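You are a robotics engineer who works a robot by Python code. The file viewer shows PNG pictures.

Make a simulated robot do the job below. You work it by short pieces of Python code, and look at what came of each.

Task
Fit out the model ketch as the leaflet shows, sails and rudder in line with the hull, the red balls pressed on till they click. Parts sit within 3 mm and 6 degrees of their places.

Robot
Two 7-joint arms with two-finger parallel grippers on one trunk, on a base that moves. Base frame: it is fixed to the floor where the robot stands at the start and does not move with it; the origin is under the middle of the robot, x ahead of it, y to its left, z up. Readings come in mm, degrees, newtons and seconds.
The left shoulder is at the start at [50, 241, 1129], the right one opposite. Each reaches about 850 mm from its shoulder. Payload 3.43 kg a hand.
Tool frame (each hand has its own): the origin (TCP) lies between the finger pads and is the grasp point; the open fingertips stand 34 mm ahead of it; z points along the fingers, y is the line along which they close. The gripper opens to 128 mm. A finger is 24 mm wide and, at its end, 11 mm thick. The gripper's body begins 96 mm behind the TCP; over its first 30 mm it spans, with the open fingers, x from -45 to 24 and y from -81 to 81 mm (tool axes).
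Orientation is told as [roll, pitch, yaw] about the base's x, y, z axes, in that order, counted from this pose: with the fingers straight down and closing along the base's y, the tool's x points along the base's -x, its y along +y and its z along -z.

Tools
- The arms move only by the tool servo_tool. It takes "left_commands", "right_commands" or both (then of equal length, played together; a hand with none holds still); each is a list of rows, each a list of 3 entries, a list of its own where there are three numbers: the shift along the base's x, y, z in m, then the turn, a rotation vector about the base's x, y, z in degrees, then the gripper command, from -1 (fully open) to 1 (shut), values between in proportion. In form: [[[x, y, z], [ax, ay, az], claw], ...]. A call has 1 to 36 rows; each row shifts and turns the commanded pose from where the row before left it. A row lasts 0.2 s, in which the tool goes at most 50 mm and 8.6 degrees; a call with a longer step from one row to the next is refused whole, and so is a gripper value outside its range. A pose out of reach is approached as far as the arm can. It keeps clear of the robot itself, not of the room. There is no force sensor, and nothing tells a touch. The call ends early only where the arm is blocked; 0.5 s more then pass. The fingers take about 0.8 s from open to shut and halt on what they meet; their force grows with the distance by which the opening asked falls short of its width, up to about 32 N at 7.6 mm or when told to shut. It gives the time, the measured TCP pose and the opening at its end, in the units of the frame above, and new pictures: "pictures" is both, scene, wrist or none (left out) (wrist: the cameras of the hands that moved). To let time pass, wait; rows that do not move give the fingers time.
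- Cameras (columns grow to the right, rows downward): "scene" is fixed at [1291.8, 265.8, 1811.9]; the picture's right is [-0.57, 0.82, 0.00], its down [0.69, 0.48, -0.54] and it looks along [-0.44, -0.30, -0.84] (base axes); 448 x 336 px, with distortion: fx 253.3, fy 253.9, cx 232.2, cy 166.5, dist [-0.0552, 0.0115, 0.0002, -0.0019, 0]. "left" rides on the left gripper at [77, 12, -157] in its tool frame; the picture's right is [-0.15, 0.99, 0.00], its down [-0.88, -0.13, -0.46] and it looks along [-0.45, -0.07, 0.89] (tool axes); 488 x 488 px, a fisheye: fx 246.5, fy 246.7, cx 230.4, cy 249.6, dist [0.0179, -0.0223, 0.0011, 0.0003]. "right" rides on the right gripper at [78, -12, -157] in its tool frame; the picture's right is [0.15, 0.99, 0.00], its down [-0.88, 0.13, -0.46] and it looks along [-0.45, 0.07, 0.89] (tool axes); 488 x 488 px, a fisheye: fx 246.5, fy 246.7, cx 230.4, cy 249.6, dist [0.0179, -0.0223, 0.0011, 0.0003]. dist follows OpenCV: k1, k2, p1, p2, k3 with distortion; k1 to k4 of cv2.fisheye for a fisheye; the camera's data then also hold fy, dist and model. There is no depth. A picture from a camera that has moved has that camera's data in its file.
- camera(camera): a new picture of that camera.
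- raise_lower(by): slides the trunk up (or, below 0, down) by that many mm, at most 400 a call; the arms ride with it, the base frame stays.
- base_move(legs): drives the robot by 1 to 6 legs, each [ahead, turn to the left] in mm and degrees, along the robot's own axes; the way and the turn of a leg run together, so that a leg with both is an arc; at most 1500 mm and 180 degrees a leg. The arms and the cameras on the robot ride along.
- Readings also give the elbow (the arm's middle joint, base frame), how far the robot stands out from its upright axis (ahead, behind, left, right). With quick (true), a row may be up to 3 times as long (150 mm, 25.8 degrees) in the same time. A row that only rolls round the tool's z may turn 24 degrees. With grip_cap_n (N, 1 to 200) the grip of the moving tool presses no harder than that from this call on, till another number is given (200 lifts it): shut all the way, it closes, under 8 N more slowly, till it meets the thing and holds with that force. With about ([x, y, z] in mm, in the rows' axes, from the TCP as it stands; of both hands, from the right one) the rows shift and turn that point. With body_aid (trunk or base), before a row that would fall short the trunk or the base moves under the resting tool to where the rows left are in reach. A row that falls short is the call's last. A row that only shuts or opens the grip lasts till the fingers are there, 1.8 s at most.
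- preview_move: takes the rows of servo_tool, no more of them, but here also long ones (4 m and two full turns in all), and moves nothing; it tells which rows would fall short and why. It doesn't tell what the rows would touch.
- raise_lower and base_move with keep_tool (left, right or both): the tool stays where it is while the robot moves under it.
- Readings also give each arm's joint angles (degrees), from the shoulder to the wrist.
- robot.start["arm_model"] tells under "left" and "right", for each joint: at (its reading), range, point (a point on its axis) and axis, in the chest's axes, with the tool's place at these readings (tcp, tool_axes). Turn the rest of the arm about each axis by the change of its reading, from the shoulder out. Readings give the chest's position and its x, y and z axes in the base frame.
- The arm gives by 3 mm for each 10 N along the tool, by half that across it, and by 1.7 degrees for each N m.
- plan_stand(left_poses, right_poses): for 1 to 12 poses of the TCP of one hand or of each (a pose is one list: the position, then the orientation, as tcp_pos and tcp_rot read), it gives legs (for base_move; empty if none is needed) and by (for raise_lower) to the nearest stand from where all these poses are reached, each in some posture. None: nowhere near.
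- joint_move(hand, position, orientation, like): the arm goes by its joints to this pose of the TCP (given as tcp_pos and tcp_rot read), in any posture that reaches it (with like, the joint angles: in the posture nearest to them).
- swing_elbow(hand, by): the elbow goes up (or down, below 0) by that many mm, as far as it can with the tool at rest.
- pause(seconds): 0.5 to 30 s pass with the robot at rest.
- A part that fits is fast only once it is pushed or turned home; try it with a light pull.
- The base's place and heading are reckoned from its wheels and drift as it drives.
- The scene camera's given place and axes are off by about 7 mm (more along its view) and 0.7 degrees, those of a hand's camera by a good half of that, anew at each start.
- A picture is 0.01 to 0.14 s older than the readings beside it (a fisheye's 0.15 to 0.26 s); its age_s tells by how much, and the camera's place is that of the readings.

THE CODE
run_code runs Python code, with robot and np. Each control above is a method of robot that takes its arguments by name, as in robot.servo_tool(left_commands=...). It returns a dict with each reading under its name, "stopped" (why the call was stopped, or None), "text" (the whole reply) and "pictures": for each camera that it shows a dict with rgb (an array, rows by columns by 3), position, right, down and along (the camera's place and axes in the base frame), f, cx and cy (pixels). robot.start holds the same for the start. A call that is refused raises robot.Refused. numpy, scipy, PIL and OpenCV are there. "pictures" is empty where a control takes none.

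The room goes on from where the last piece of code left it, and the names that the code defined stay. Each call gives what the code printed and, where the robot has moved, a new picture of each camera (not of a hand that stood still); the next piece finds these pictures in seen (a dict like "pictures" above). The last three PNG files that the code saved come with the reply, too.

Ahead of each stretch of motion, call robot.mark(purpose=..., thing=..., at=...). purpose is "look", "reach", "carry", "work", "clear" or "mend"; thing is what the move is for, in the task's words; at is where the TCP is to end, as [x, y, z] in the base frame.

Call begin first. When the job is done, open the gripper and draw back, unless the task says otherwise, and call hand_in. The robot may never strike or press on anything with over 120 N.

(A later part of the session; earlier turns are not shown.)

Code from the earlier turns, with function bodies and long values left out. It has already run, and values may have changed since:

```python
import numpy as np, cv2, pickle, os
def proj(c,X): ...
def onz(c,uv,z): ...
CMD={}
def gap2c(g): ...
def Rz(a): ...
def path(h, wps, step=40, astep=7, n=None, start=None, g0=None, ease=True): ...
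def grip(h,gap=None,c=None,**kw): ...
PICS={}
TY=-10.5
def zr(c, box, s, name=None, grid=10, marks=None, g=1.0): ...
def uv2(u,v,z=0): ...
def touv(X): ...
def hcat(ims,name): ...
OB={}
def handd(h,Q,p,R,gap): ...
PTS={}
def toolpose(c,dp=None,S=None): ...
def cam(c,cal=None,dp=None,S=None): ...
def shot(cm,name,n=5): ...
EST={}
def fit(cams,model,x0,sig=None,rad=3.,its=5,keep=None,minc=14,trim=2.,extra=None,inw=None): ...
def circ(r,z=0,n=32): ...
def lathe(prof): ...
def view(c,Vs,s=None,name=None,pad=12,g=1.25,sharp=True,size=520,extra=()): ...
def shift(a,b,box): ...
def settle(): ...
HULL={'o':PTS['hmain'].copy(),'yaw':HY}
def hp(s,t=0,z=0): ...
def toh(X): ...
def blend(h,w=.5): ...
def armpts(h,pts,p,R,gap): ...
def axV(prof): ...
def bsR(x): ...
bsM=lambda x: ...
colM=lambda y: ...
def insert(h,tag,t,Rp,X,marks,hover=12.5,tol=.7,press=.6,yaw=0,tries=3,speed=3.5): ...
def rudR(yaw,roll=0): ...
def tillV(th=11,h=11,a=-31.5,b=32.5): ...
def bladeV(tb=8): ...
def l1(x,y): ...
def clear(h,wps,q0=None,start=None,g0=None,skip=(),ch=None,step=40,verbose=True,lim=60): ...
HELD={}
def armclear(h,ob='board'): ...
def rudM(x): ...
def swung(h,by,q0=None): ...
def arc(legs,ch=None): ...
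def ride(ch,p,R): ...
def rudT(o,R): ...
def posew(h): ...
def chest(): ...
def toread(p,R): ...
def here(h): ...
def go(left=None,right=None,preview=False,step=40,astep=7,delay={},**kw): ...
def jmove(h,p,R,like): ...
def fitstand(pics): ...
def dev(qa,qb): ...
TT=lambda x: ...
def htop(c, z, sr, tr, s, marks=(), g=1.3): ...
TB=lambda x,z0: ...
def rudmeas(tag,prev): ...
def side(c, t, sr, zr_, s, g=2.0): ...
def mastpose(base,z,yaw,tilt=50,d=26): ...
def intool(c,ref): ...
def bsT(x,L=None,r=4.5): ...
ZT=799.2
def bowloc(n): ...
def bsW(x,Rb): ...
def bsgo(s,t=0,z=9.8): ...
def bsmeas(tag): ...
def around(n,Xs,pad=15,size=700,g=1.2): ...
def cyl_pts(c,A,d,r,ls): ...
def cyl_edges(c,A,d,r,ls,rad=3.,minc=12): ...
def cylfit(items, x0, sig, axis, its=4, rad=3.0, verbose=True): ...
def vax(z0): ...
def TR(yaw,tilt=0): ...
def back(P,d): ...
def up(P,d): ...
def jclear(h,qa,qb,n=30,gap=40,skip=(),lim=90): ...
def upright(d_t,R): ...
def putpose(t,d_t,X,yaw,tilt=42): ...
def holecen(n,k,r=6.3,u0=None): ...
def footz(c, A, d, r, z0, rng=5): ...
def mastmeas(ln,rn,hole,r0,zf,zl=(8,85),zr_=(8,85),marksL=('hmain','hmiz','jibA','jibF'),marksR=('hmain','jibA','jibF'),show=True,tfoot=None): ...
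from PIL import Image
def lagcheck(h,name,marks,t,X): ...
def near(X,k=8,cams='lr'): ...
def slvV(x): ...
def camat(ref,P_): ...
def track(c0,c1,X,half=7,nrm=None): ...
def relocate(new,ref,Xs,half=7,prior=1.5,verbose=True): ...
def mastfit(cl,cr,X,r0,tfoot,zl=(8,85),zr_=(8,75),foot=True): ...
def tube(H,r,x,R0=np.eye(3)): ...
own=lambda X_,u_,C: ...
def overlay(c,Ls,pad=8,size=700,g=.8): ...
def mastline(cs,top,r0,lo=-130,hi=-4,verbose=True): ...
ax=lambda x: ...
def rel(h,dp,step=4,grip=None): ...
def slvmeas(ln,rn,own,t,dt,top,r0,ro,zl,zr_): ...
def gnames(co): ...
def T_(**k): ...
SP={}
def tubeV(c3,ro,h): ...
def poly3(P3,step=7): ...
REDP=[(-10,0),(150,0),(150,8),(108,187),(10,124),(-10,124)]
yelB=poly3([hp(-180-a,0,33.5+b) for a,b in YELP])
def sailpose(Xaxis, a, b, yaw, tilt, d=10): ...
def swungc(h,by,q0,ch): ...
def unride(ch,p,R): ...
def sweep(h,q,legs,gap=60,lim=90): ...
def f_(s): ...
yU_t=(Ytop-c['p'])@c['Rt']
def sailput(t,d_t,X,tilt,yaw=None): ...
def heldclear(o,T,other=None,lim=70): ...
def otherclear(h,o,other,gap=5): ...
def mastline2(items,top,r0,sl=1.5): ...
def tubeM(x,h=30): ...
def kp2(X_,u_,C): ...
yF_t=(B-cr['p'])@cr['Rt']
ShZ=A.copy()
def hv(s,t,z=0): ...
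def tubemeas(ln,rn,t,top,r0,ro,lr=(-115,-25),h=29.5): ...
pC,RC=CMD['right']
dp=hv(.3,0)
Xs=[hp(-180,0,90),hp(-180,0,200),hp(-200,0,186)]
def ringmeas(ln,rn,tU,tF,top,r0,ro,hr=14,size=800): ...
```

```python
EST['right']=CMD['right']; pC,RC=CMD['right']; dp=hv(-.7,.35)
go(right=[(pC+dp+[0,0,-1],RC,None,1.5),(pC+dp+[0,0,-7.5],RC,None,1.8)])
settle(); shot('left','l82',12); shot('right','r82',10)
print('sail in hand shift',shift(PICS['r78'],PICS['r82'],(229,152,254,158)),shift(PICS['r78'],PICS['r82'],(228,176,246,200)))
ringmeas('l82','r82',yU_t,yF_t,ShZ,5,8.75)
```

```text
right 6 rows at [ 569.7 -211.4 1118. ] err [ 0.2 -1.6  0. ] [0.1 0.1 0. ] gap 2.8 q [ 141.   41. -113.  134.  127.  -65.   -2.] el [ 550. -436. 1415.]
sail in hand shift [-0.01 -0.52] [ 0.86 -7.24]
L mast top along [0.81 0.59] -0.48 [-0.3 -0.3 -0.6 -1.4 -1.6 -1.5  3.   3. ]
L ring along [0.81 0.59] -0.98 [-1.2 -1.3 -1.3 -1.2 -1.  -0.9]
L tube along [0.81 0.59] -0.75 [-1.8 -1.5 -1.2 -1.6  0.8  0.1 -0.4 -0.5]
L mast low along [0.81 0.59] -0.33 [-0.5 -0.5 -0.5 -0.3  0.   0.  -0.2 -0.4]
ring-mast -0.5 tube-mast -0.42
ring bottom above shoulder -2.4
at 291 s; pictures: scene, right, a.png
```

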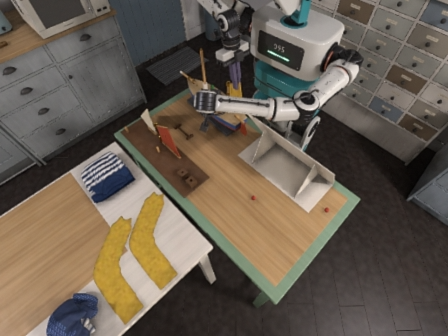

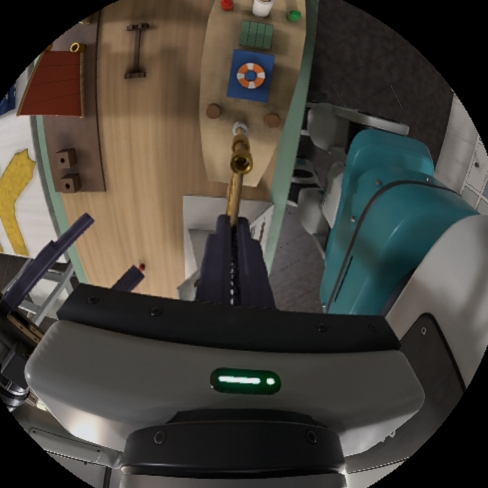

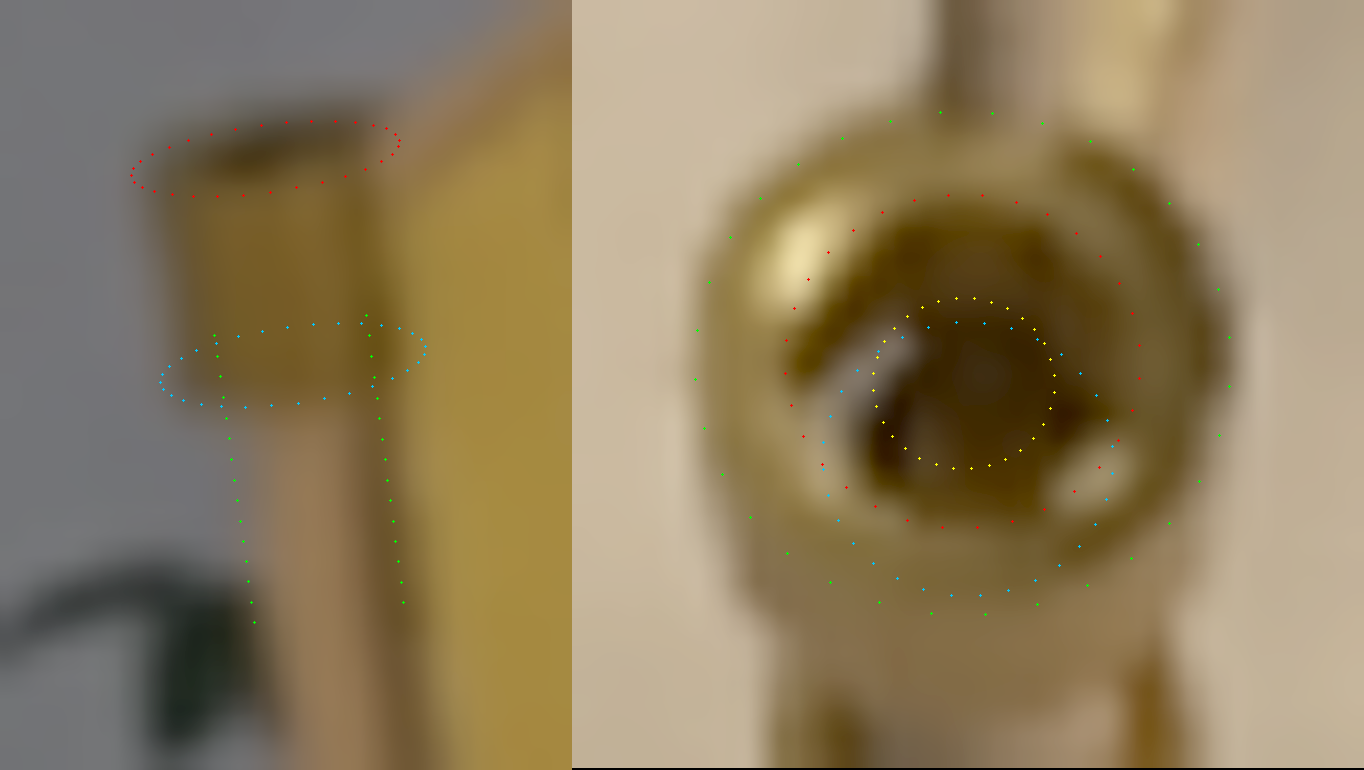

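```python
cr=cam('r82'); zF=toh(cr['p']+cr['Rt']@yF_t)[2]; print(zF)
EST['right']=CMD['right']; pC,RC=CMD['right']; dp=hv(.4,-.2)
go(right=[(pC+dp+[0,0,44-zF],RC,None,10),(pC+dp+[0,0,33.3-zF],RC,None,3.5)])
settle(); shot('left','l83',12); shot('right','r83',10)
Xs=[hp(-180,0,0),hp(-180,0,180),hp(-290,0,40)]
hcat([around('l83',Xs,size=900,pad=12),zr(PICS['r83'],(205,115,285,225),8,g=1.2)],'a.png')
```

```text
91.57854971840516
right 9 rows at [ 568.3 -211.7 1062.5] err [-0.9 -1.6  2.8] [-0.1  0.1 -0.1] gap 2.8 q [ 137.   38. -121.  138.  116.  -56.    3.] el [ 575. -421. 1408.]
at 293 s; pictures: scene, right, a.png
```

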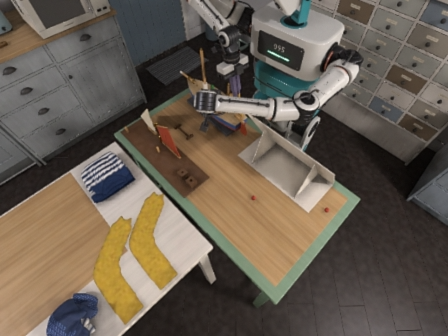

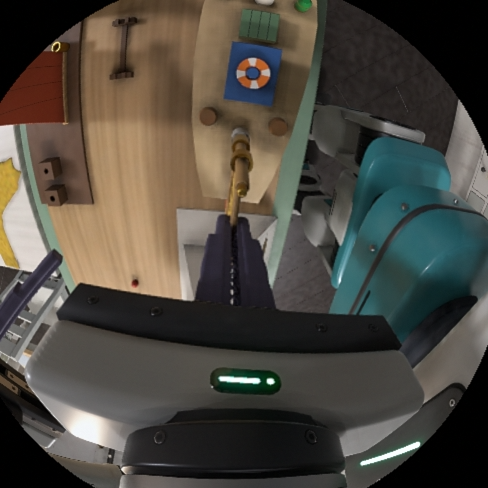

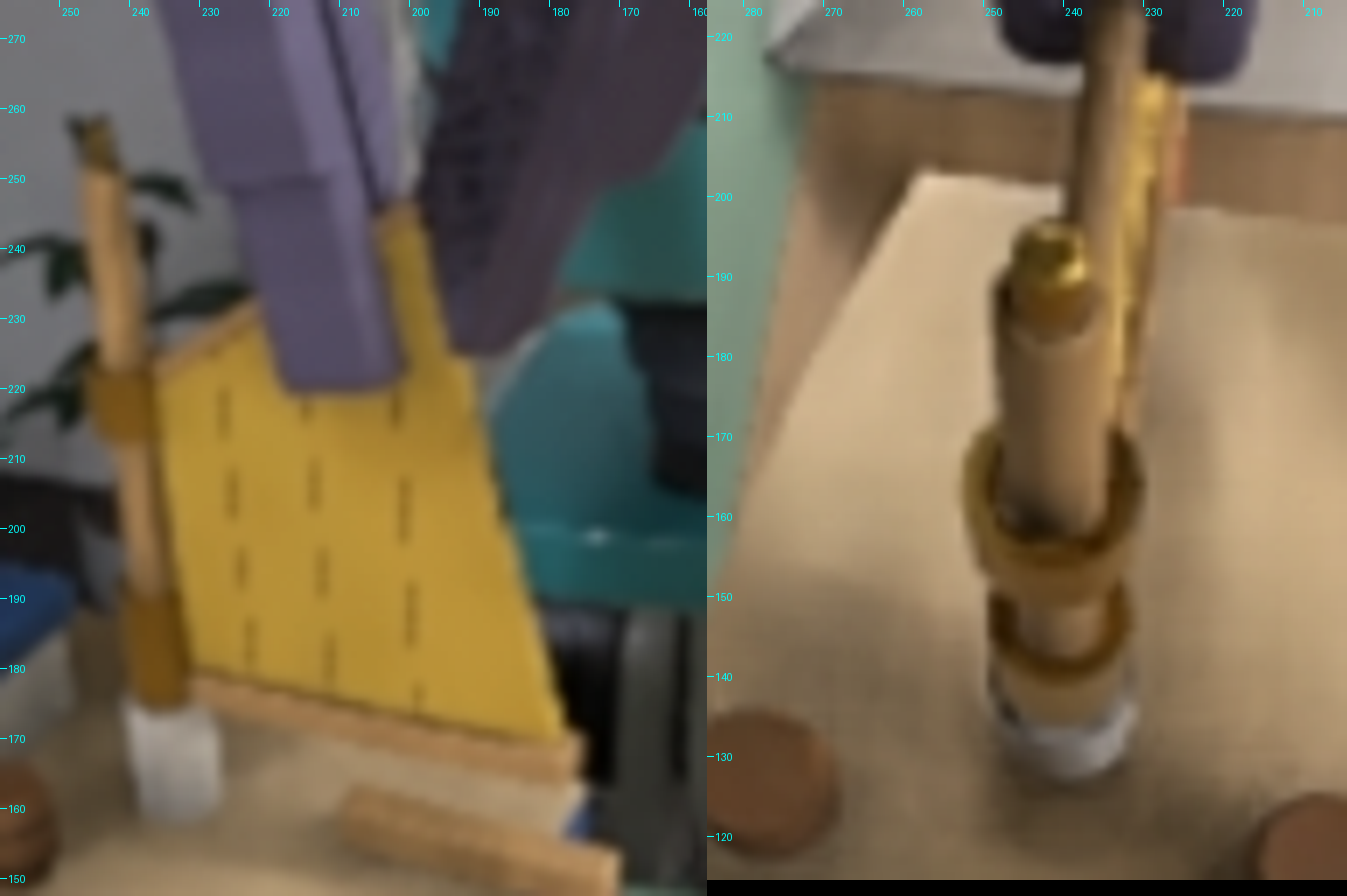

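```python
print(near(PTS['ball1'],10)); B2=np.array([705,360,809.]); print(near(B2,10))
X=PTS['ball1']; Xs=[X+[0,0,12],X-[0,0,10]]
hcat([around(n,Xs,size=420,pad=24,g=1.2) for _,n,_ in near(PTS['ball1'],4)],'a.png')
Xs=[B2+[0,0,12],B2-[0,0,10]]
hcat([around(n,Xs,size=420,pad=30,g=1.2) for _,n,_ in near(B2,4)],'b.png')
```

```text
[(168, 'l67', [246, 21]), (253, 'l18', [182, 272]), (268, 'l35', [431, 110]), (268, 'l36', [431, 108]), (318, 'l34', [396, 111]), (388, 'l8', [267, 281]), (494, 'l40', [397, 100]), (494, 'l42', [399, 111]), (495, 'l41', [398, 105]), (498, 'l39', [394, 97])]
[(764, 'r68', [20, 215]), (764, 'r69', [20, 215]), (774, 'r67', [25, 204]), (819, 'r66', [40, 168]), (825, 'r65', [42, 165]), (833, 'r64', [45, 161]), (939, 'r60', [198, 260]), (939, 'r61', [198, 260]), (939, 'r62', [198, 260]), (939, 'r63', [198, 260])]
at 293 s; pictures: a.png, b.png
```

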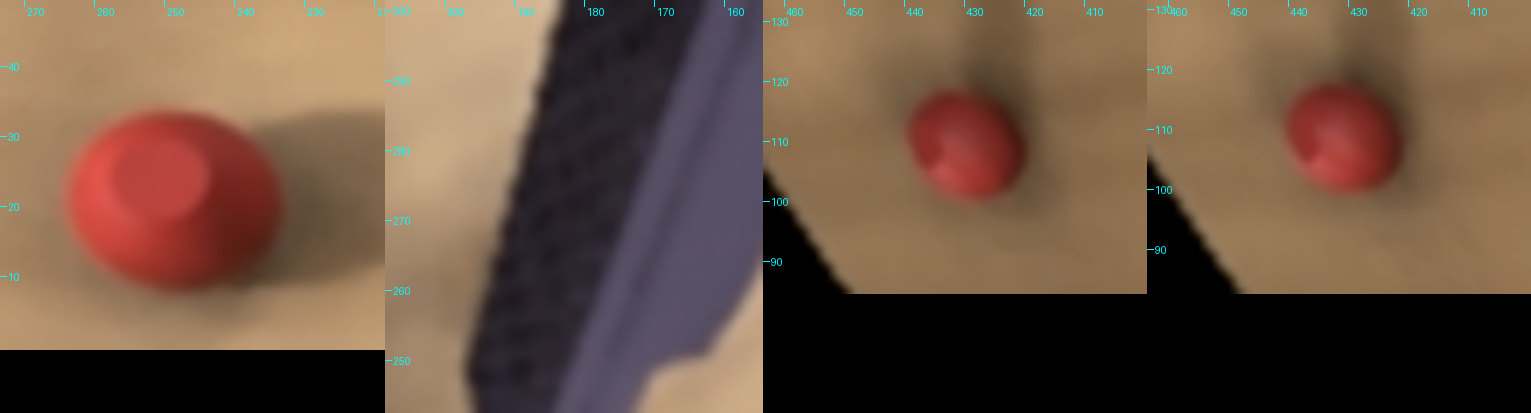

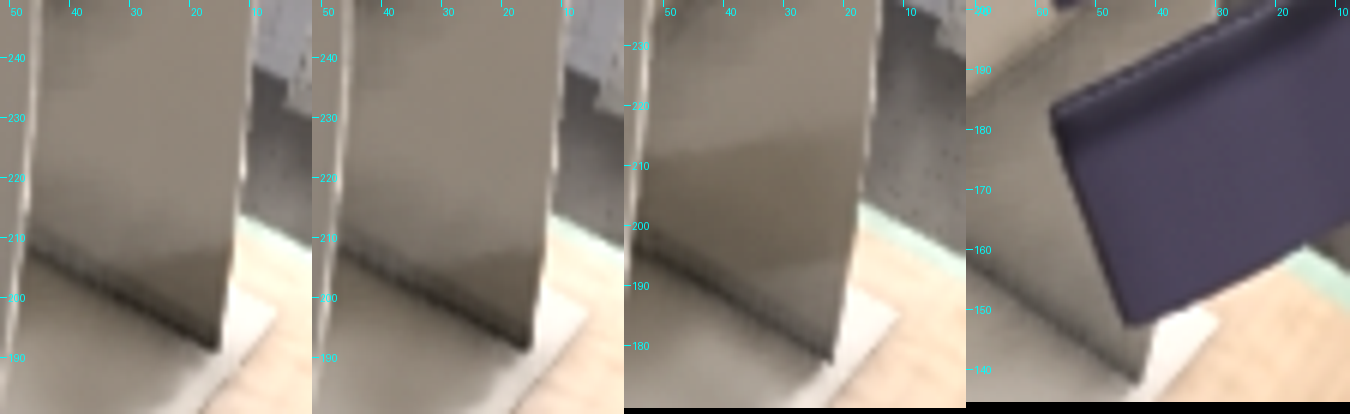

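```python
shot('scene','s84',6); cs_=cam('s84'); print(cs_.keys())
for n in('l34','l35','l36','l33'):
    if n in PICS: print(n,proj(cam(n),B2).round(),np.linalg.norm(cam(n)['position']-B2).round())
print('scene',proj(cs_,B2),proj(cs_,PTS['ball1']))
hcat([zr(PICS['s84'],(235,130,365,250),7),Image.fromarray(PICS['l34']['rgb']).resize((840,840))],'a.png')
def ballV(x): 
    R_,h=x[2],x[3]; zz=np.linspace(-h/2,h/2,9); return lathe([(np.sqrt(max(R_**2-z*z,1)),z+h/2) for z in zz])+[x[0],x[1],ZT+x[4]]
cs=[cam(n) for n in('l67','l35','l34','l8')]
xb,i=fit(cs,ballV,[*PTS['ball1'][:2],10,17,0],[3,3,2,3,1.5],minc=12); print(xb.round(2),i['mad'])
hcat([view(c,[ballV(xb)],size=400) for c in cs],'b.png')
```

```text
dict_keys(['position', 'right', 'down', 'along', 'f', 'cx', 'cy', 'fy', 'dist', 'model', 'age_s', 'rgb', 'sd', 'cam', 'name', 'stand', 'base', 't'])
l34 [242. 316.] 338.0
l35 [240. 352.] 292.0
l36 [239. 350.] 290.0
l33 [258. 538.] 867.0
scene [328.32 208.13] [252.97 197.37]
[843.37  67.94   9.04  17.42   1.29] 0.23
at 293 s; pictures: a.png, b.png
```

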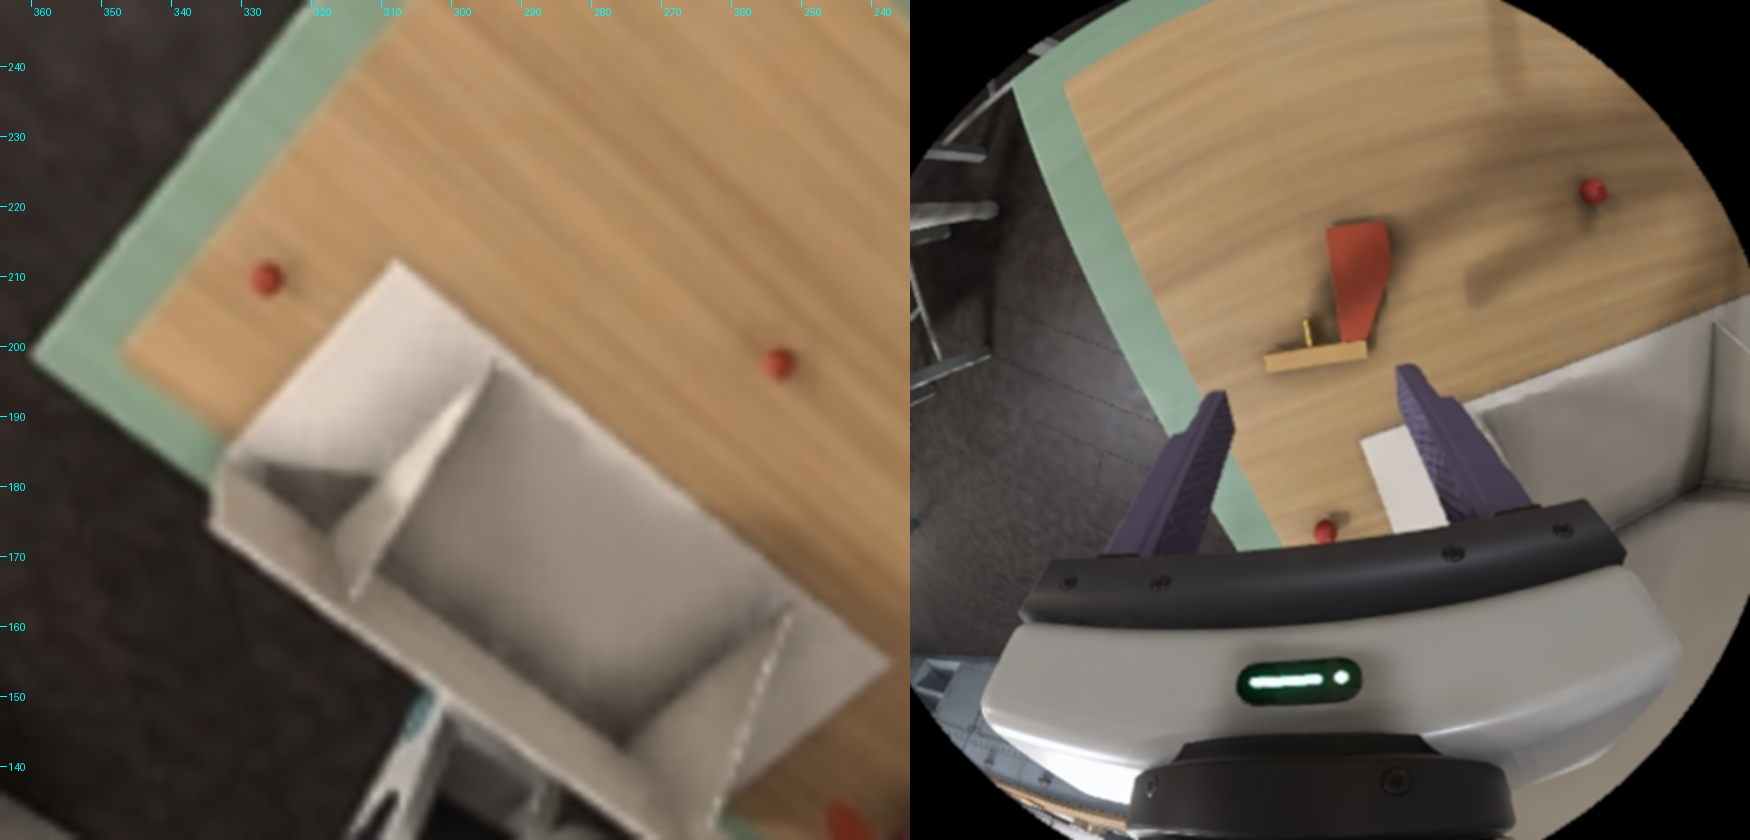

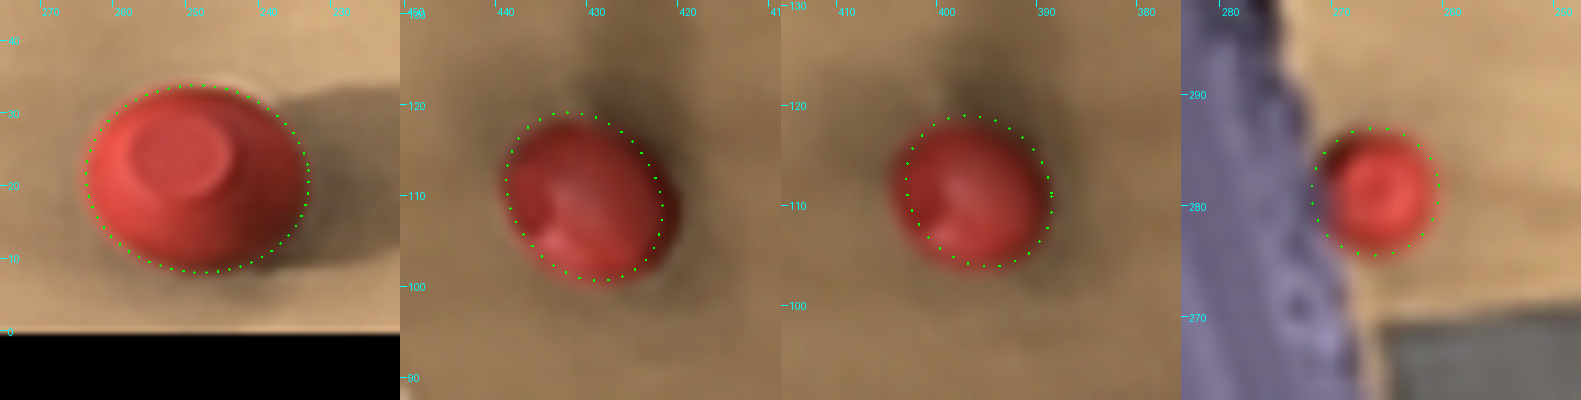

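```python
B2=T_(s84=(326.2,209.6),l34=(241.5,309))[0]; print('ball2',B2.round(1),touv(B2).round(1),touv(onz(cam('l34'),(241.5,309),809.5)).round(1),touv(onz(cam('s84'),(326.2,209.6),809.5)).round(1))
hcat([around(n,[SP['rUp'],SP['rPk'],SP['rLo'],SP['rCl']],size=700,pad=16,g=1.3) for n in('r76','r78','r74')],'a.png')
cs=[cam(n) for n in('r74','r75','r76','r78')]
for c in cs:
    x,i=fit([c],lambda x:circ(x[2])+[x[0],x[1],931.4],[*uv2(908.5,-316,0)[:2],6.6],[3,3,.6],rad=2.5,minc=10); print(c['name'],touv(np.r_[x[:2],0]).round(1),x[2].round(1),round(i['mad'],2))
def gaffax(x):
    a=uv2(x[0],-306,929); b=uv2(x[1],-208,992); dd=(b-a)/np.linalg.norm(b-a); return a+[0,0,x[3]],dd,x[2]
x=cylfit([(c,np.linspace(8,108,30)) for c in cs],[908,907,2.8,0],[3,3,.5,3],gaffax); print(x.round(2))
```

```text
ball2 [713.1 355.1 805.2] [636.5 479.1 805.2] [639.8 477.9 809.5] [640.  479.7 809.5]
r74 [ 908.4 -317.5    0. ] 6.8 0.15
r75 [ 909.1 -316.     0. ] 6.9 0.19
r76 [ 908.2 -316.7    0. ] 6.5 0.1
r78 [ 907.7 -315.9    0. ] 6.5 0.12
   r74 59 of 60 side+ 1.19 side- 1.11 mad 1.18
   r75 53 of 60 side+ -0.32 side- -0.02 mad 0.21
   r76 51 of 60 side+ -0.14 side- -0.36 mad 0.28
   r78 44 of 60 side+ 0.06 side- -0.02 mad 0.13
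[909.54 909.37   2.69   5.64]
at 293 s; pictures: a.png
```

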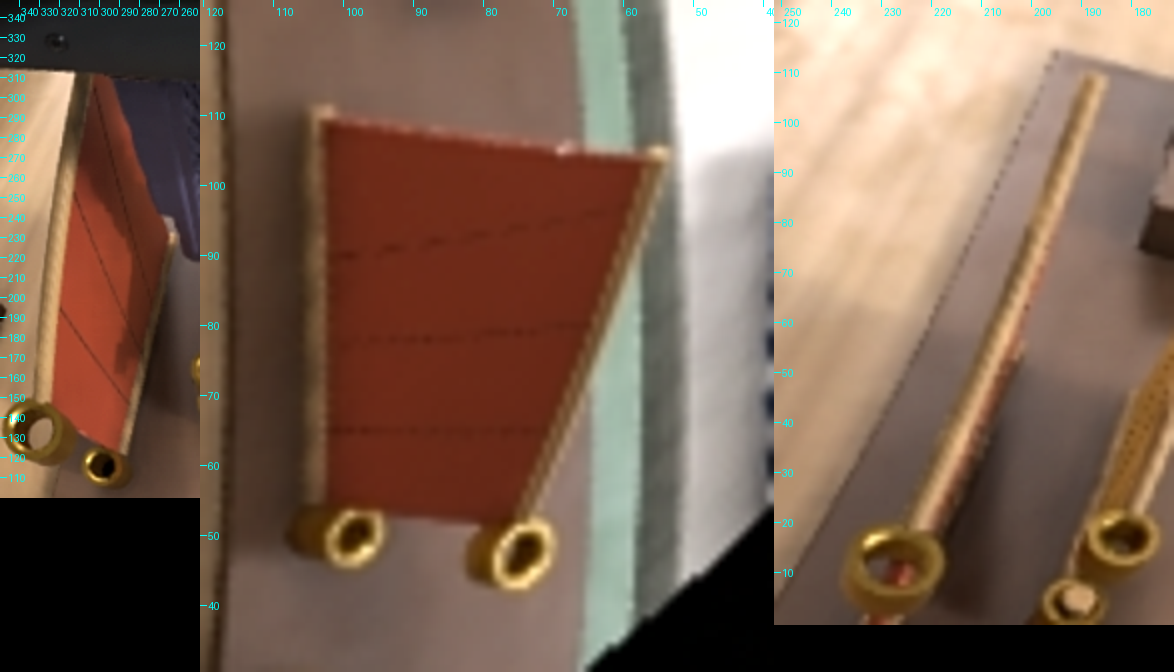

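```python
OB['yel']=yelB; RA=uv2(908.5,-316.3,808); OB['red']=poly3([RA+Rz(TY+90)@[a,0,b] for a,b in REDP])
HELD['right']=None; Pr=CMD['right']
GR=sailpose(RA,68,159,TY+90,32,12); preR=up(back(GR,42),8)
wr=[(*back(Pr,55),gap2c(26),18),(uv2(740,-250,1150),TR(88,20),None),(*up(preR,25),None),(*preR,gap2c(24),20)]
o=clear('right',wr+[(*GR,None)],start=Pr,g0=gap2c(26),lim=70); otherclear('right',o,'left',26)
redT=(OB['red']-GR[0])@GR[1]; rF_t=(RA-GR[0])@GR[1]; r_d=np.array([0,0,1.])@GR[1]
HR=sailput(rF_t,r_d,hp(0,0,265),32)
red_=OB.pop('red')
w2=[(*up(GR,48),None,12),(*sailput(rF_t,r_d,uv2(880,-318,1010),32),None),(*sailput(rF_t,r_d,uv2(700,-345,1165),32),None),(*up(HR,8),None,25),(*HR,None,8)]
o2=clear('right',w2,q0=o[-1][0],start=GR,lim=70); heldclear(o2,redT,'left'); otherclear('right',o2,'left')
o3=clear('right',[(*up(HR,-203),None)],q0=o2[-1][0],start=HR,lim=70); heldclear(o3,redT,'left')
OB['red']=red_
for OLM in[(uv2(705,-215,1195),TR(-125,48)),(uv2(720,-230,1190),TR(-120,50)),(uv2(735,-215,1185),TR(-115,50))]:
    o4=clear('left',[(*OLM,None)],lim=70); cc=camat('l83',OLM); v=touv(cc['position'])-touv(hp(0,0,250))
    print([proj(cc,hp(0,0,z)).round() for z in(60,250,295)],proj(cc,hp(55,0,0)).round(),np.degrees(np.arctan2(-v[1],-v[0])).round(),np.linalg.norm(v).round())
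    p,R,pts=o4[-1][2],o4[-1][3],o4[-1][1]; print('  to right',round(min(min(v.min() for v in handd('left',Q,p,R,64).values())-r for x in o3 for Q,r in armpts('right',x[1],x[2],x[3],5))),'sail',round(min(min(v.min() for v in handd('left',x[2]+redT@x[3].T,p,R,64).values()) for x in o3)))
```

```text
right 17 rows; end q [  98.   45. -116.   62.  138.  -68.  -83.] elbow [ 626. -449. 1252.] maxerr 0.0 margins [28. 62. 25.  6. 25. 33. 89.] 
    {'red': (11, 'fing', 15), 'jib': (68, 'body', 16), 'main': (63, 'upper', 16), 'miz': (21, 'fing', 4), 'yel': (12, 'fing', 1)}
to left 60
right 21 rows; end q [ 153.   75.  -95.  107.  149. -107.  -24.] elbow [ 451. -551. 1316.] maxerr 0.0 margins [15. 69. 32. 37. 15.  8. 89.] 
    {'main': (64, 'upper', 0)}
held {'jib': 39, 'main': 14}
to left 129
right 7 rows; end q [ 139.  102. -107.  136.  128.  -93.  -37.] elbow [ 381. -569. 1192.] maxerr 0.0 margins [ 19.  45.  40.   8.  17.   9. 135.] 
    {'main': (30, 'fing', 6)}
held {'deck': 60, 'cabin': 23, 'barrels': 47, 'lanterns': 52, 'main': 1, 'miz': 30, 'slvMain': 2, 'slvMiz': 37, 'yel': 21}
left 6 rows; end q [100. -10. -80.  54. 136. -81. -64.] elbow [ 641.  173. 1286.] maxerr 0.0 margins [70. 13. 65. 52. 28. 15. 83.] 
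    {}
[array([211., 148.]), array([221., 253.]), array([224., 284.])] [227. 137.] -132.0 355.0
  to right 55 sail 60
left 6 rows; end q [ 99. -11. -80.  52. 135. -77. -61.] elbow [ 642.  169. 1280.] maxerr 0.0 margins [71. 12. 65. 50. 28. 15. 84.] 
    {}
[array([189., 146.]), array([196., 255.]), array([199., 286.])] [206. 134.] -133.0 352.0
  to right 63 sail 76
left 6 rows; end q [ 98.  -6. -81.  58. 134. -72. -58.] elbow [ 646.  194. 1277.] maxerr 0.0 margins [72. 17. 65. 52. 29. 16. 84.] 
    {}
[array([179., 155.]), array([185., 262.]), array([187., 292.])] [195. 143.] -130.0 369.0
  to right 79 sail 91
at 293 s; pictures: none, as the robot has not moved
```

```python
robot.mark(purpose='clear',thing='yellow sail',at=back(Pr,55)[0].round().tolist())
grip('right',gap=26)
assert go(right=wr,preview=True)
robot.mark(purpose='reach',thing='red sail',at=GR[0].round().tolist())
go(right=wr); armclear('right','main')
settle(); shot('right','r85',10); shot('left','l85',10); c=cam('r85')
x,i=fit([c],lambda x:circ(x[2])+[x[0],x[1],931.4],[*RA[:2],6.6],[3,3,.6],rad=2.5,minc=10); print(touv(np.r_[x[:2],0]).round(1),x[2].round(1),round(i['mad'],2))
xg=cylfit([(c,np.linspace(8,85,30))],[908.5,908.5,2.7,3],[3,3,.3,.1],gaffax); print(xg.round(2))
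hcat([overlay(c,[circ(x[2])+[*x[:2],931.4],cyl_pts(c,*gaffax(xg),np.linspace(0,115,24))[0],RA+circ(9.8)],size=850,g=.7),around('l85',Xs:=[hp(-180,0,0),hp(-180,0,180),hp(-290,0,40)],size=850,pad=12)],'a.png')
```

```text
right gap 25.8 [568.8, -212.0, 1062.6] None
16 rows: every row is in reach
right 16 rows at [ 841.6 -439.2 1020.5] err [-1.2 -1.4 -0.3] [ 0.2 -0.   0. ] gap 24.1 q [ 102.   48. -116.   61.  138.  -73.  -83.] el [ 611. -462. 1270.]
right main {'fing': 294, 'body': 238, 'cam': 304, 'wrist': 277, 'fore': 130, 'upper': 78}
[ 909.  -316.1    0. ] 6.9 0.23
   r85 52 of 60 side+ 0.07 side- 0.07 mad 0.56
[910.73 904.82   1.46   3.  ]
at 298 s; pictures: scene, right, a.png
```

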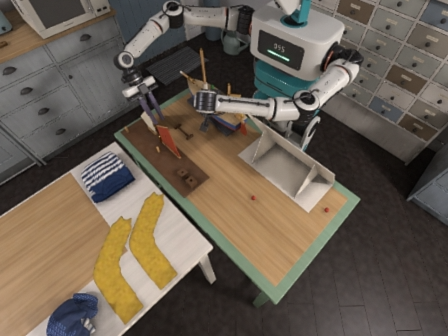

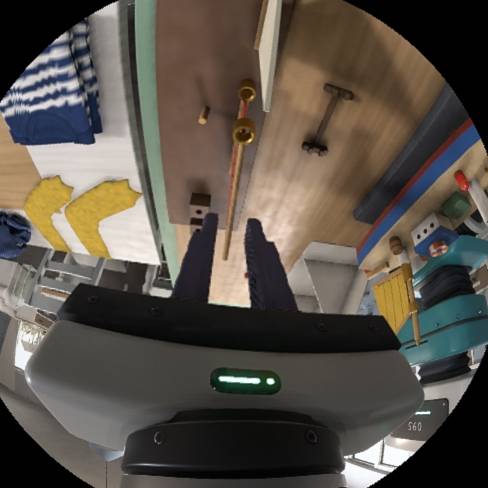

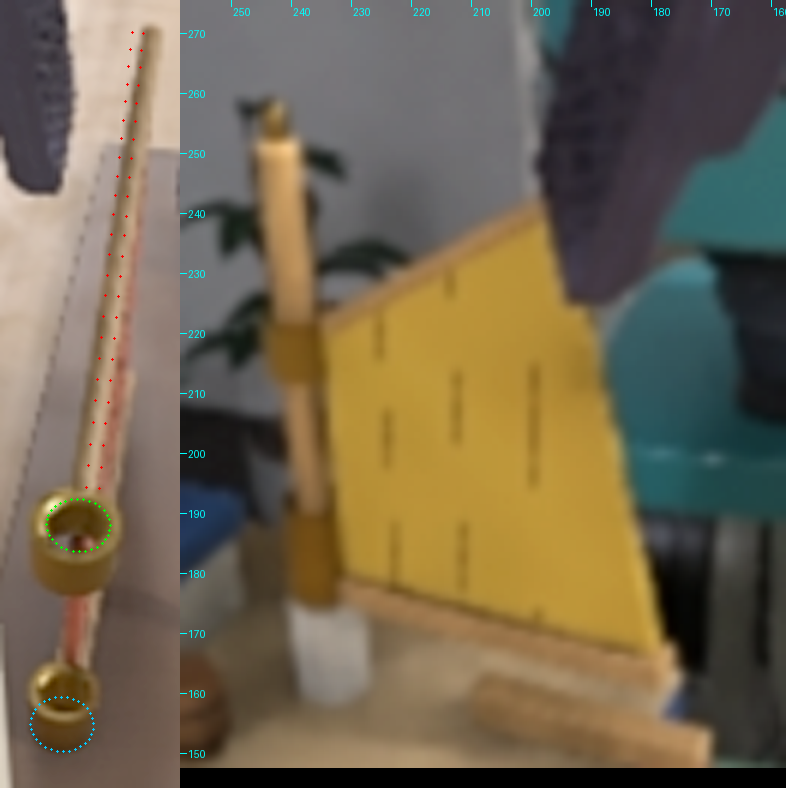

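```python
im=c['rgb'].astype(float).mean(2); print(np.arange(220,234)); print(im[250:261:5,220:234].round().astype(int))
print(touv(onz(c,(225.6,259),995)).round(1), proj(c,uv2(908.7,-208,994)).round(1), proj(c,uv2(908.7,-218,988)).round(1))
x2,i=fit([c],lambda x:circ(x[2])+[x[0],x[1],837.5],[*RA[:2],6.6],[3,3,.6],rad=2.5,minc=10); print(touv(np.r_[x2[:2],0]).round(1),x2[2].round(1),round(i['mad'],2))
```

```text
[220 221 222 223 224 225 226 227 228 229 230 231 232 233]
[[175 176 171 155 129 107  87  74  94 164 179 181 182 184]
 [178 178 156 133 118 100  82 100 145 175 179 178 175 171]
 [183 183 177 162 144 134 141 161 181 180 177 172 167 163]]
[ 907.2 -208.5  995. ] [224.2 258.2] [225.6 248.5]
[ 909. -317.    0.] 6.9 0.23
at 298 s; pictures: none, as the robot has not moved
```

```python
RA=uv2(909.0,-316.4,808); GR=sailpose(RA,68,159,TY+90.3,32,12)
EST['right']=toolpose(PICS['r85']); blend('right',.5)
go(right=[(*GR,gap2c(18),14)]); armclear('right','main')
settle(); shot('right','r86',10); c=cam('r86')
x,i=fit([c],lambda x:circ(x[2])+[x[0],x[1],931.4],[*RA[:2],6.8],[3,3,.6],rad=2.5,minc=10); print(touv(np.r_[x[:2],0]).round(1),x[2].round(1),round(i['mad'],2),'in tool',(np.r_[x[:2],931.4]-c['p'])@c['Rt'])
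hcat([zr(PICS['r86'],(200,90,280,310),4,g=1.3)],'a.png')
```

```text
right 5 rows at [ 847.7 -417.4  978. ] err [ 0.7 -1.3  0.8] [0.2 0.  0.1] gap 18.1 q [  97.   45. -115.   60.  137.  -69.  -84.] el [ 622. -450. 1249.]
right main {'fing': 301, 'body': 241, 'cam': 303, 'wrist': 279, 'fore': 112, 'upper': 62}
[ 908.3 -316.5    0. ] 6.5 0.13 in tool [76.28  2.08  7.16]
at 300 s; pictures: scene, right, a.png
```

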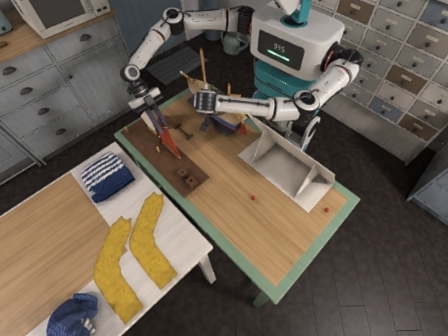

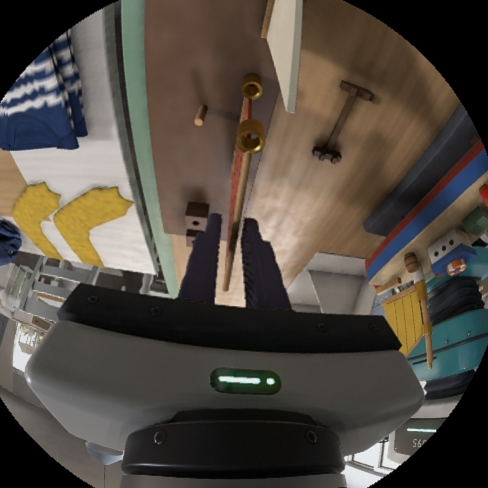

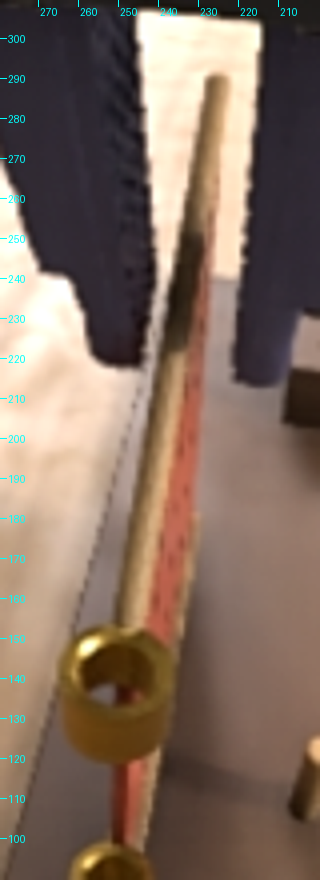

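```python
pC,RC=CMD['right']; EST['right']=CMD['right']
go(right=[(pC+RC[:,1]*1.5,RC,gap2c(13),8)])
grip('right',c=1); HELD['right']=5
settle(); shot('right','r87',10); c=cam('r87')
def ringfit(c,z,r0=6.8,X0=None):
    x,i=fit([c],lambda x:circ(x[2])+[x[0],x[1],z],[*(RA if X0 is None else X0)[:2],r0],[3,3,.6],rad=2.5,minc=10); X=np.r_[x[:2],z]; print(touv(X).round(1),x[2].round(1),round(i['mad'],2),'in tool',((X-c['p'])@c['Rt']).round(2)); return X
U_=ringfit(c,931.4); L_=ringfit(c,837.5)
hcat([overlay(c,[U_+circ(6.8),L_+circ(6.8),L_+circ(9.8)-[0,0,29.5],U_+circ(9.8)],size=850,g=.7),zr(PICS['r87'],(200,90,280,310),4,g=1.3)],'a.png')
```

```text
right 1 rows at [ 847.1 -418.3  977.2] err [ 1.6 -2.5  0. ] [ 0.1 -0.   0. ] gap 13.4 q [  97.   46. -115.   61.  137.  -68.  -83.] el [ 621. -452. 1251.]
right gap 3.0 [844.7, -422.3, 977.0] None
[ 908.7 -317.3  931.4] 6.4 0.23 in tool [76.02 -0.02  6.24]
[ 909.2 -317.5  837.5] 6.7 0.22 in tool [126.14  -0.63  85.64]
at 302 s; pictures: scene, right, a.png
```

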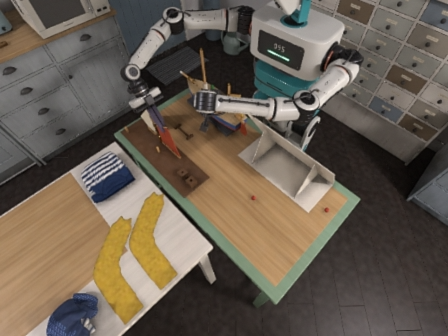

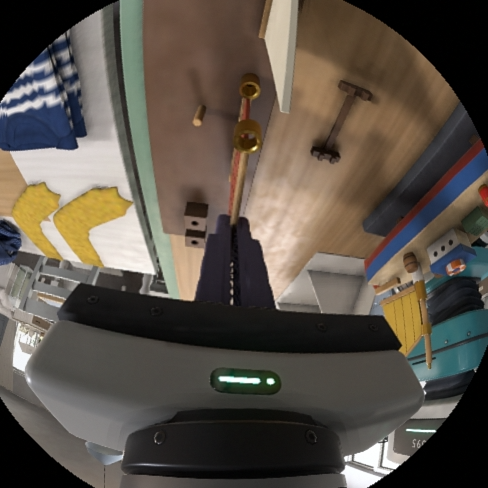

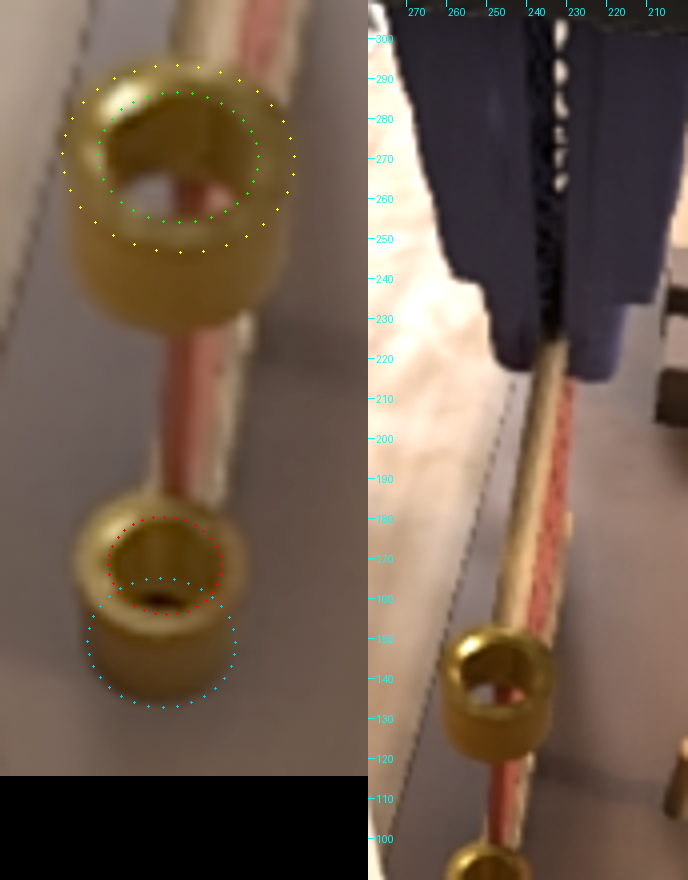

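```python
rU_t=(U_-c['p'])@c['Rt']; rL_t=(L_-c['p'])@c['Rt']; r_d=(rU_t-rL_t)/np.linalg.norm(rU_t-rL_t); r_d=(r_d+np.array([0,0,1.])@c['Rt']); r_d/=np.linalg.norm(r_d); rF_t=rL_t-29.5*r_d
redT=(OB['red']-c['p'])@c['Rt']; OB.pop('red'); Gc=here('right')
HR=sailput(rF_t,r_d,hp(0,0,266),32)
wr=[(*up(Gc,48),None,12),(*sailput(rF_t,r_d,uv2(880,-312,1010),32),None),(*sailput(rF_t,r_d,uv2(700,-345,1168),32),None),(*up(HR,8),None,25),(*HR,None,8)]
o2=clear('right',wr,lim=70); heldclear(o2,redT,'left'); n_=len(o2)
OLM=(uv2(708,-217,1195),TR(-125,48)); wl=[(*OLM,None)]
o4=clear('left',wl,lim=70); dl=n_-len(o4)+1
rowsL=path('left',wl,n=len(o4),start=here('left'))[0]; oL=[None]*dl+o4
print([round(min(v.min() for v in handd('left',o2[min(k,n_-1)][2]+redT@o2[min(k,n_-1)][3].T,oL[k][2],oL[k][3],66).values())) for k in range(dl,len(oL))])
ok=go(left=wl,right=wr,preview=True,delay={'left':dl})
```

```text
right 21 rows; end q [ 153.   76.  -95.  107.  148. -107.  -24.] elbow [ 451. -553. 1315.] maxerr 0.0 margins [15. 69. 33. 37. 15.  8. 89.] 
    {'main': (65, 'upper', 0)}
held {'jib': 40, 'main': 15}
left 6 rows; end q [100. -11. -80.  52. 136. -81. -64.] elbow [ 642.  167. 1287.] maxerr 0.0 margins [70. 12. 65. 50. 28. 15. 83.] 
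    {}
[116, 110, 88, 69, 61, 60]
hands apart (126, 0, 'fing', 10)
22 rows: every row is in reach
at 302 s; pictures: scene
```

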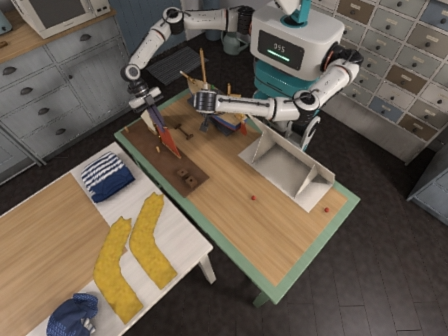

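```python
assert ok
robot.mark(purpose='carry',thing='red sail',at=up(HR,-204)[0].round().tolist())
go(left=wl,right=wr,delay={'left':dl})
settle(); shot('left','l88',12); shot('right','r88',10)
Xs=[hp(0,0,200),hp(0,0,310),hp(-40,0,266)]
hcat([around('l88',Xs,size=850,pad=15),zr(PICS['r88'],(225,20,285,165),6,g=1.2)],'a.png')
```

```text
left 22 rows at [ 656.1 -343.6 1194.9] err [-0.5 -1.2 -0.1] [0.1 0.2 0.2] gap 63.7 q [ 99. -11. -78.  52. 134. -82. -64.] el [ 647.  166. 1280.]
right 22 rows at [ 528.7 -376.7 1339. ] err [ 0.  -0.5  0.6] [-0.1 -0.   0. ] gap 0.0 q [ 149.   76.  -91.  108.  148. -107.  -23.] el [ 447. -552. 1314.]
at 308 s; pictures: scene, right, left, a.png
```

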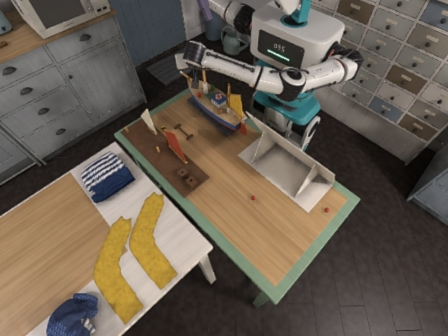

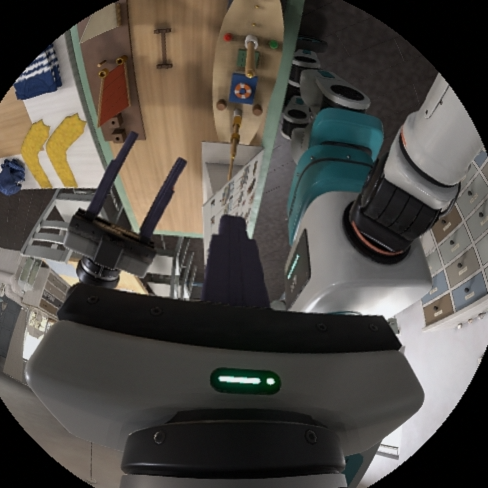

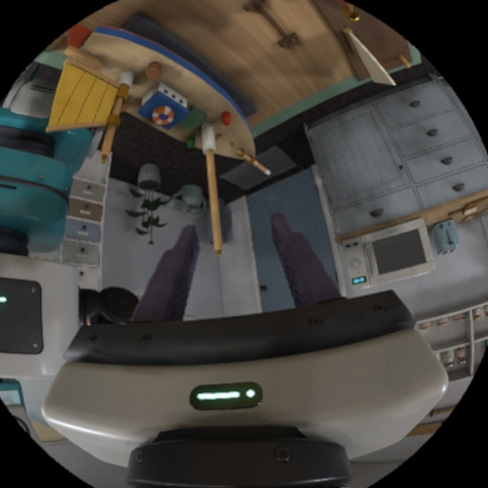

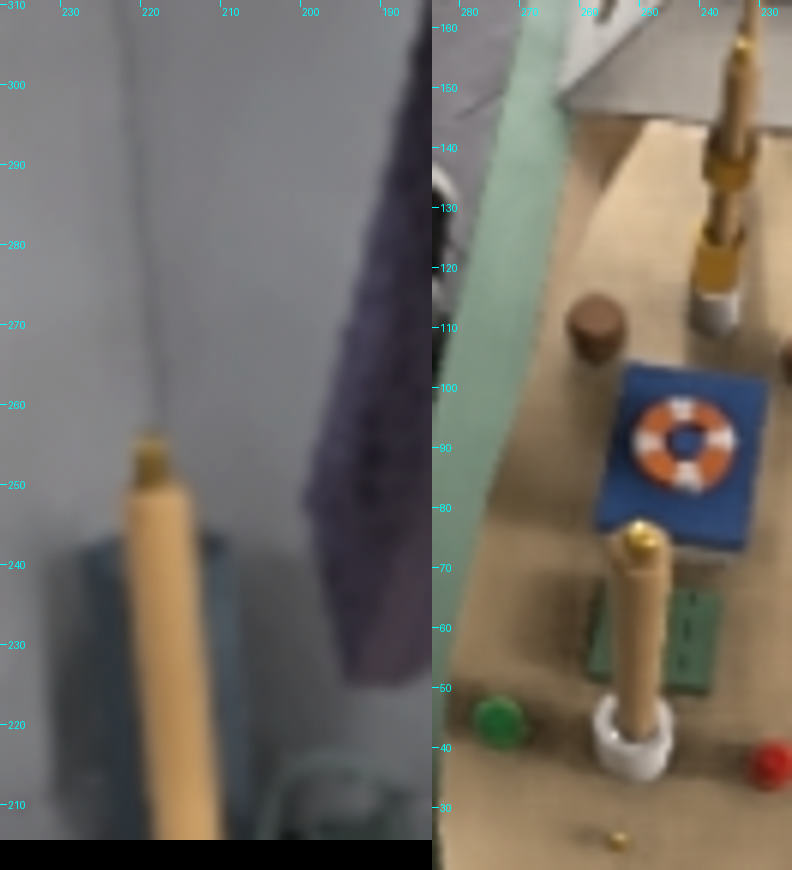

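```python
HELD['right']=None
shot('scene','s88',8)
c=cam('r88'); old=np.r_[np.linspace(U_,uv2(908.5,-208,994),12),np.linspace(RA,uv2(908,-166,810),12),np.linspace(RA,U_,10)]
hcat([overlay(c,[old],pad=25,size=850,g=.8),zr(PICS['s88'],(130,100,210,200),9),zr(PICS['s84'],(130,100,210,200),9)],'a.png')
hcat([zr(PICS['l88'],(310,0,420,100),8,g=1.4)],'b.png')
```

```text
at 308 s; pictures: b.png
```

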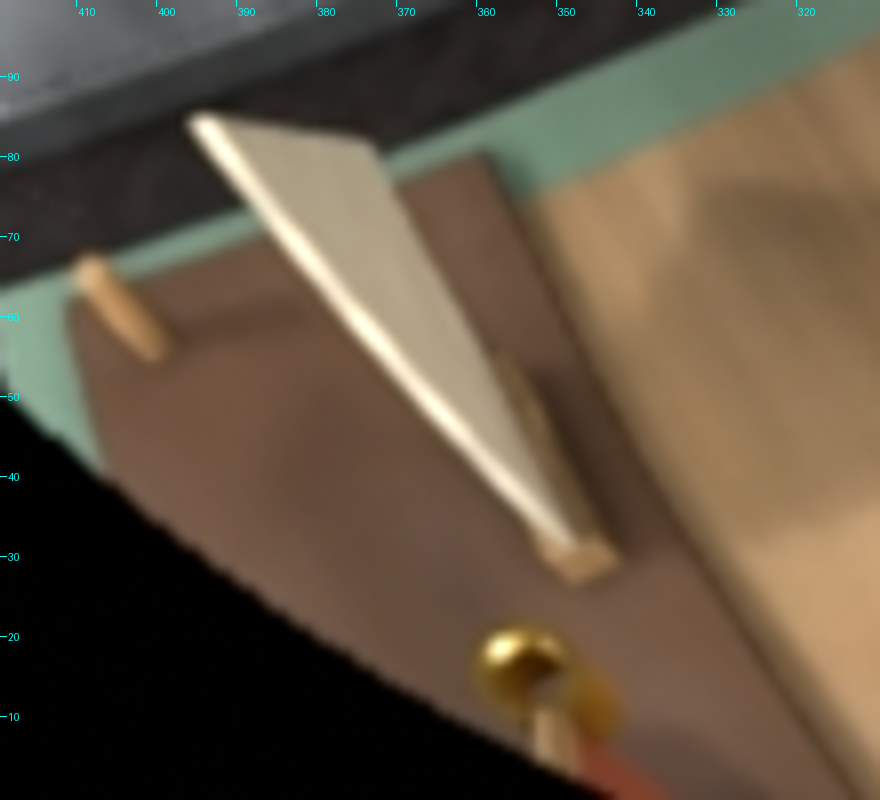

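```python
hcat([overlay(c,[old],pad=25,size=850,g=.8).convert('RGB'),zr(PICS['s88'],(130,100,210,200),8).convert('RGB'),zr(PICS['s84'],(130,100,210,200),8).convert('RGB')],'c.png')
```

```text
at 308 s; pictures: c.png
```

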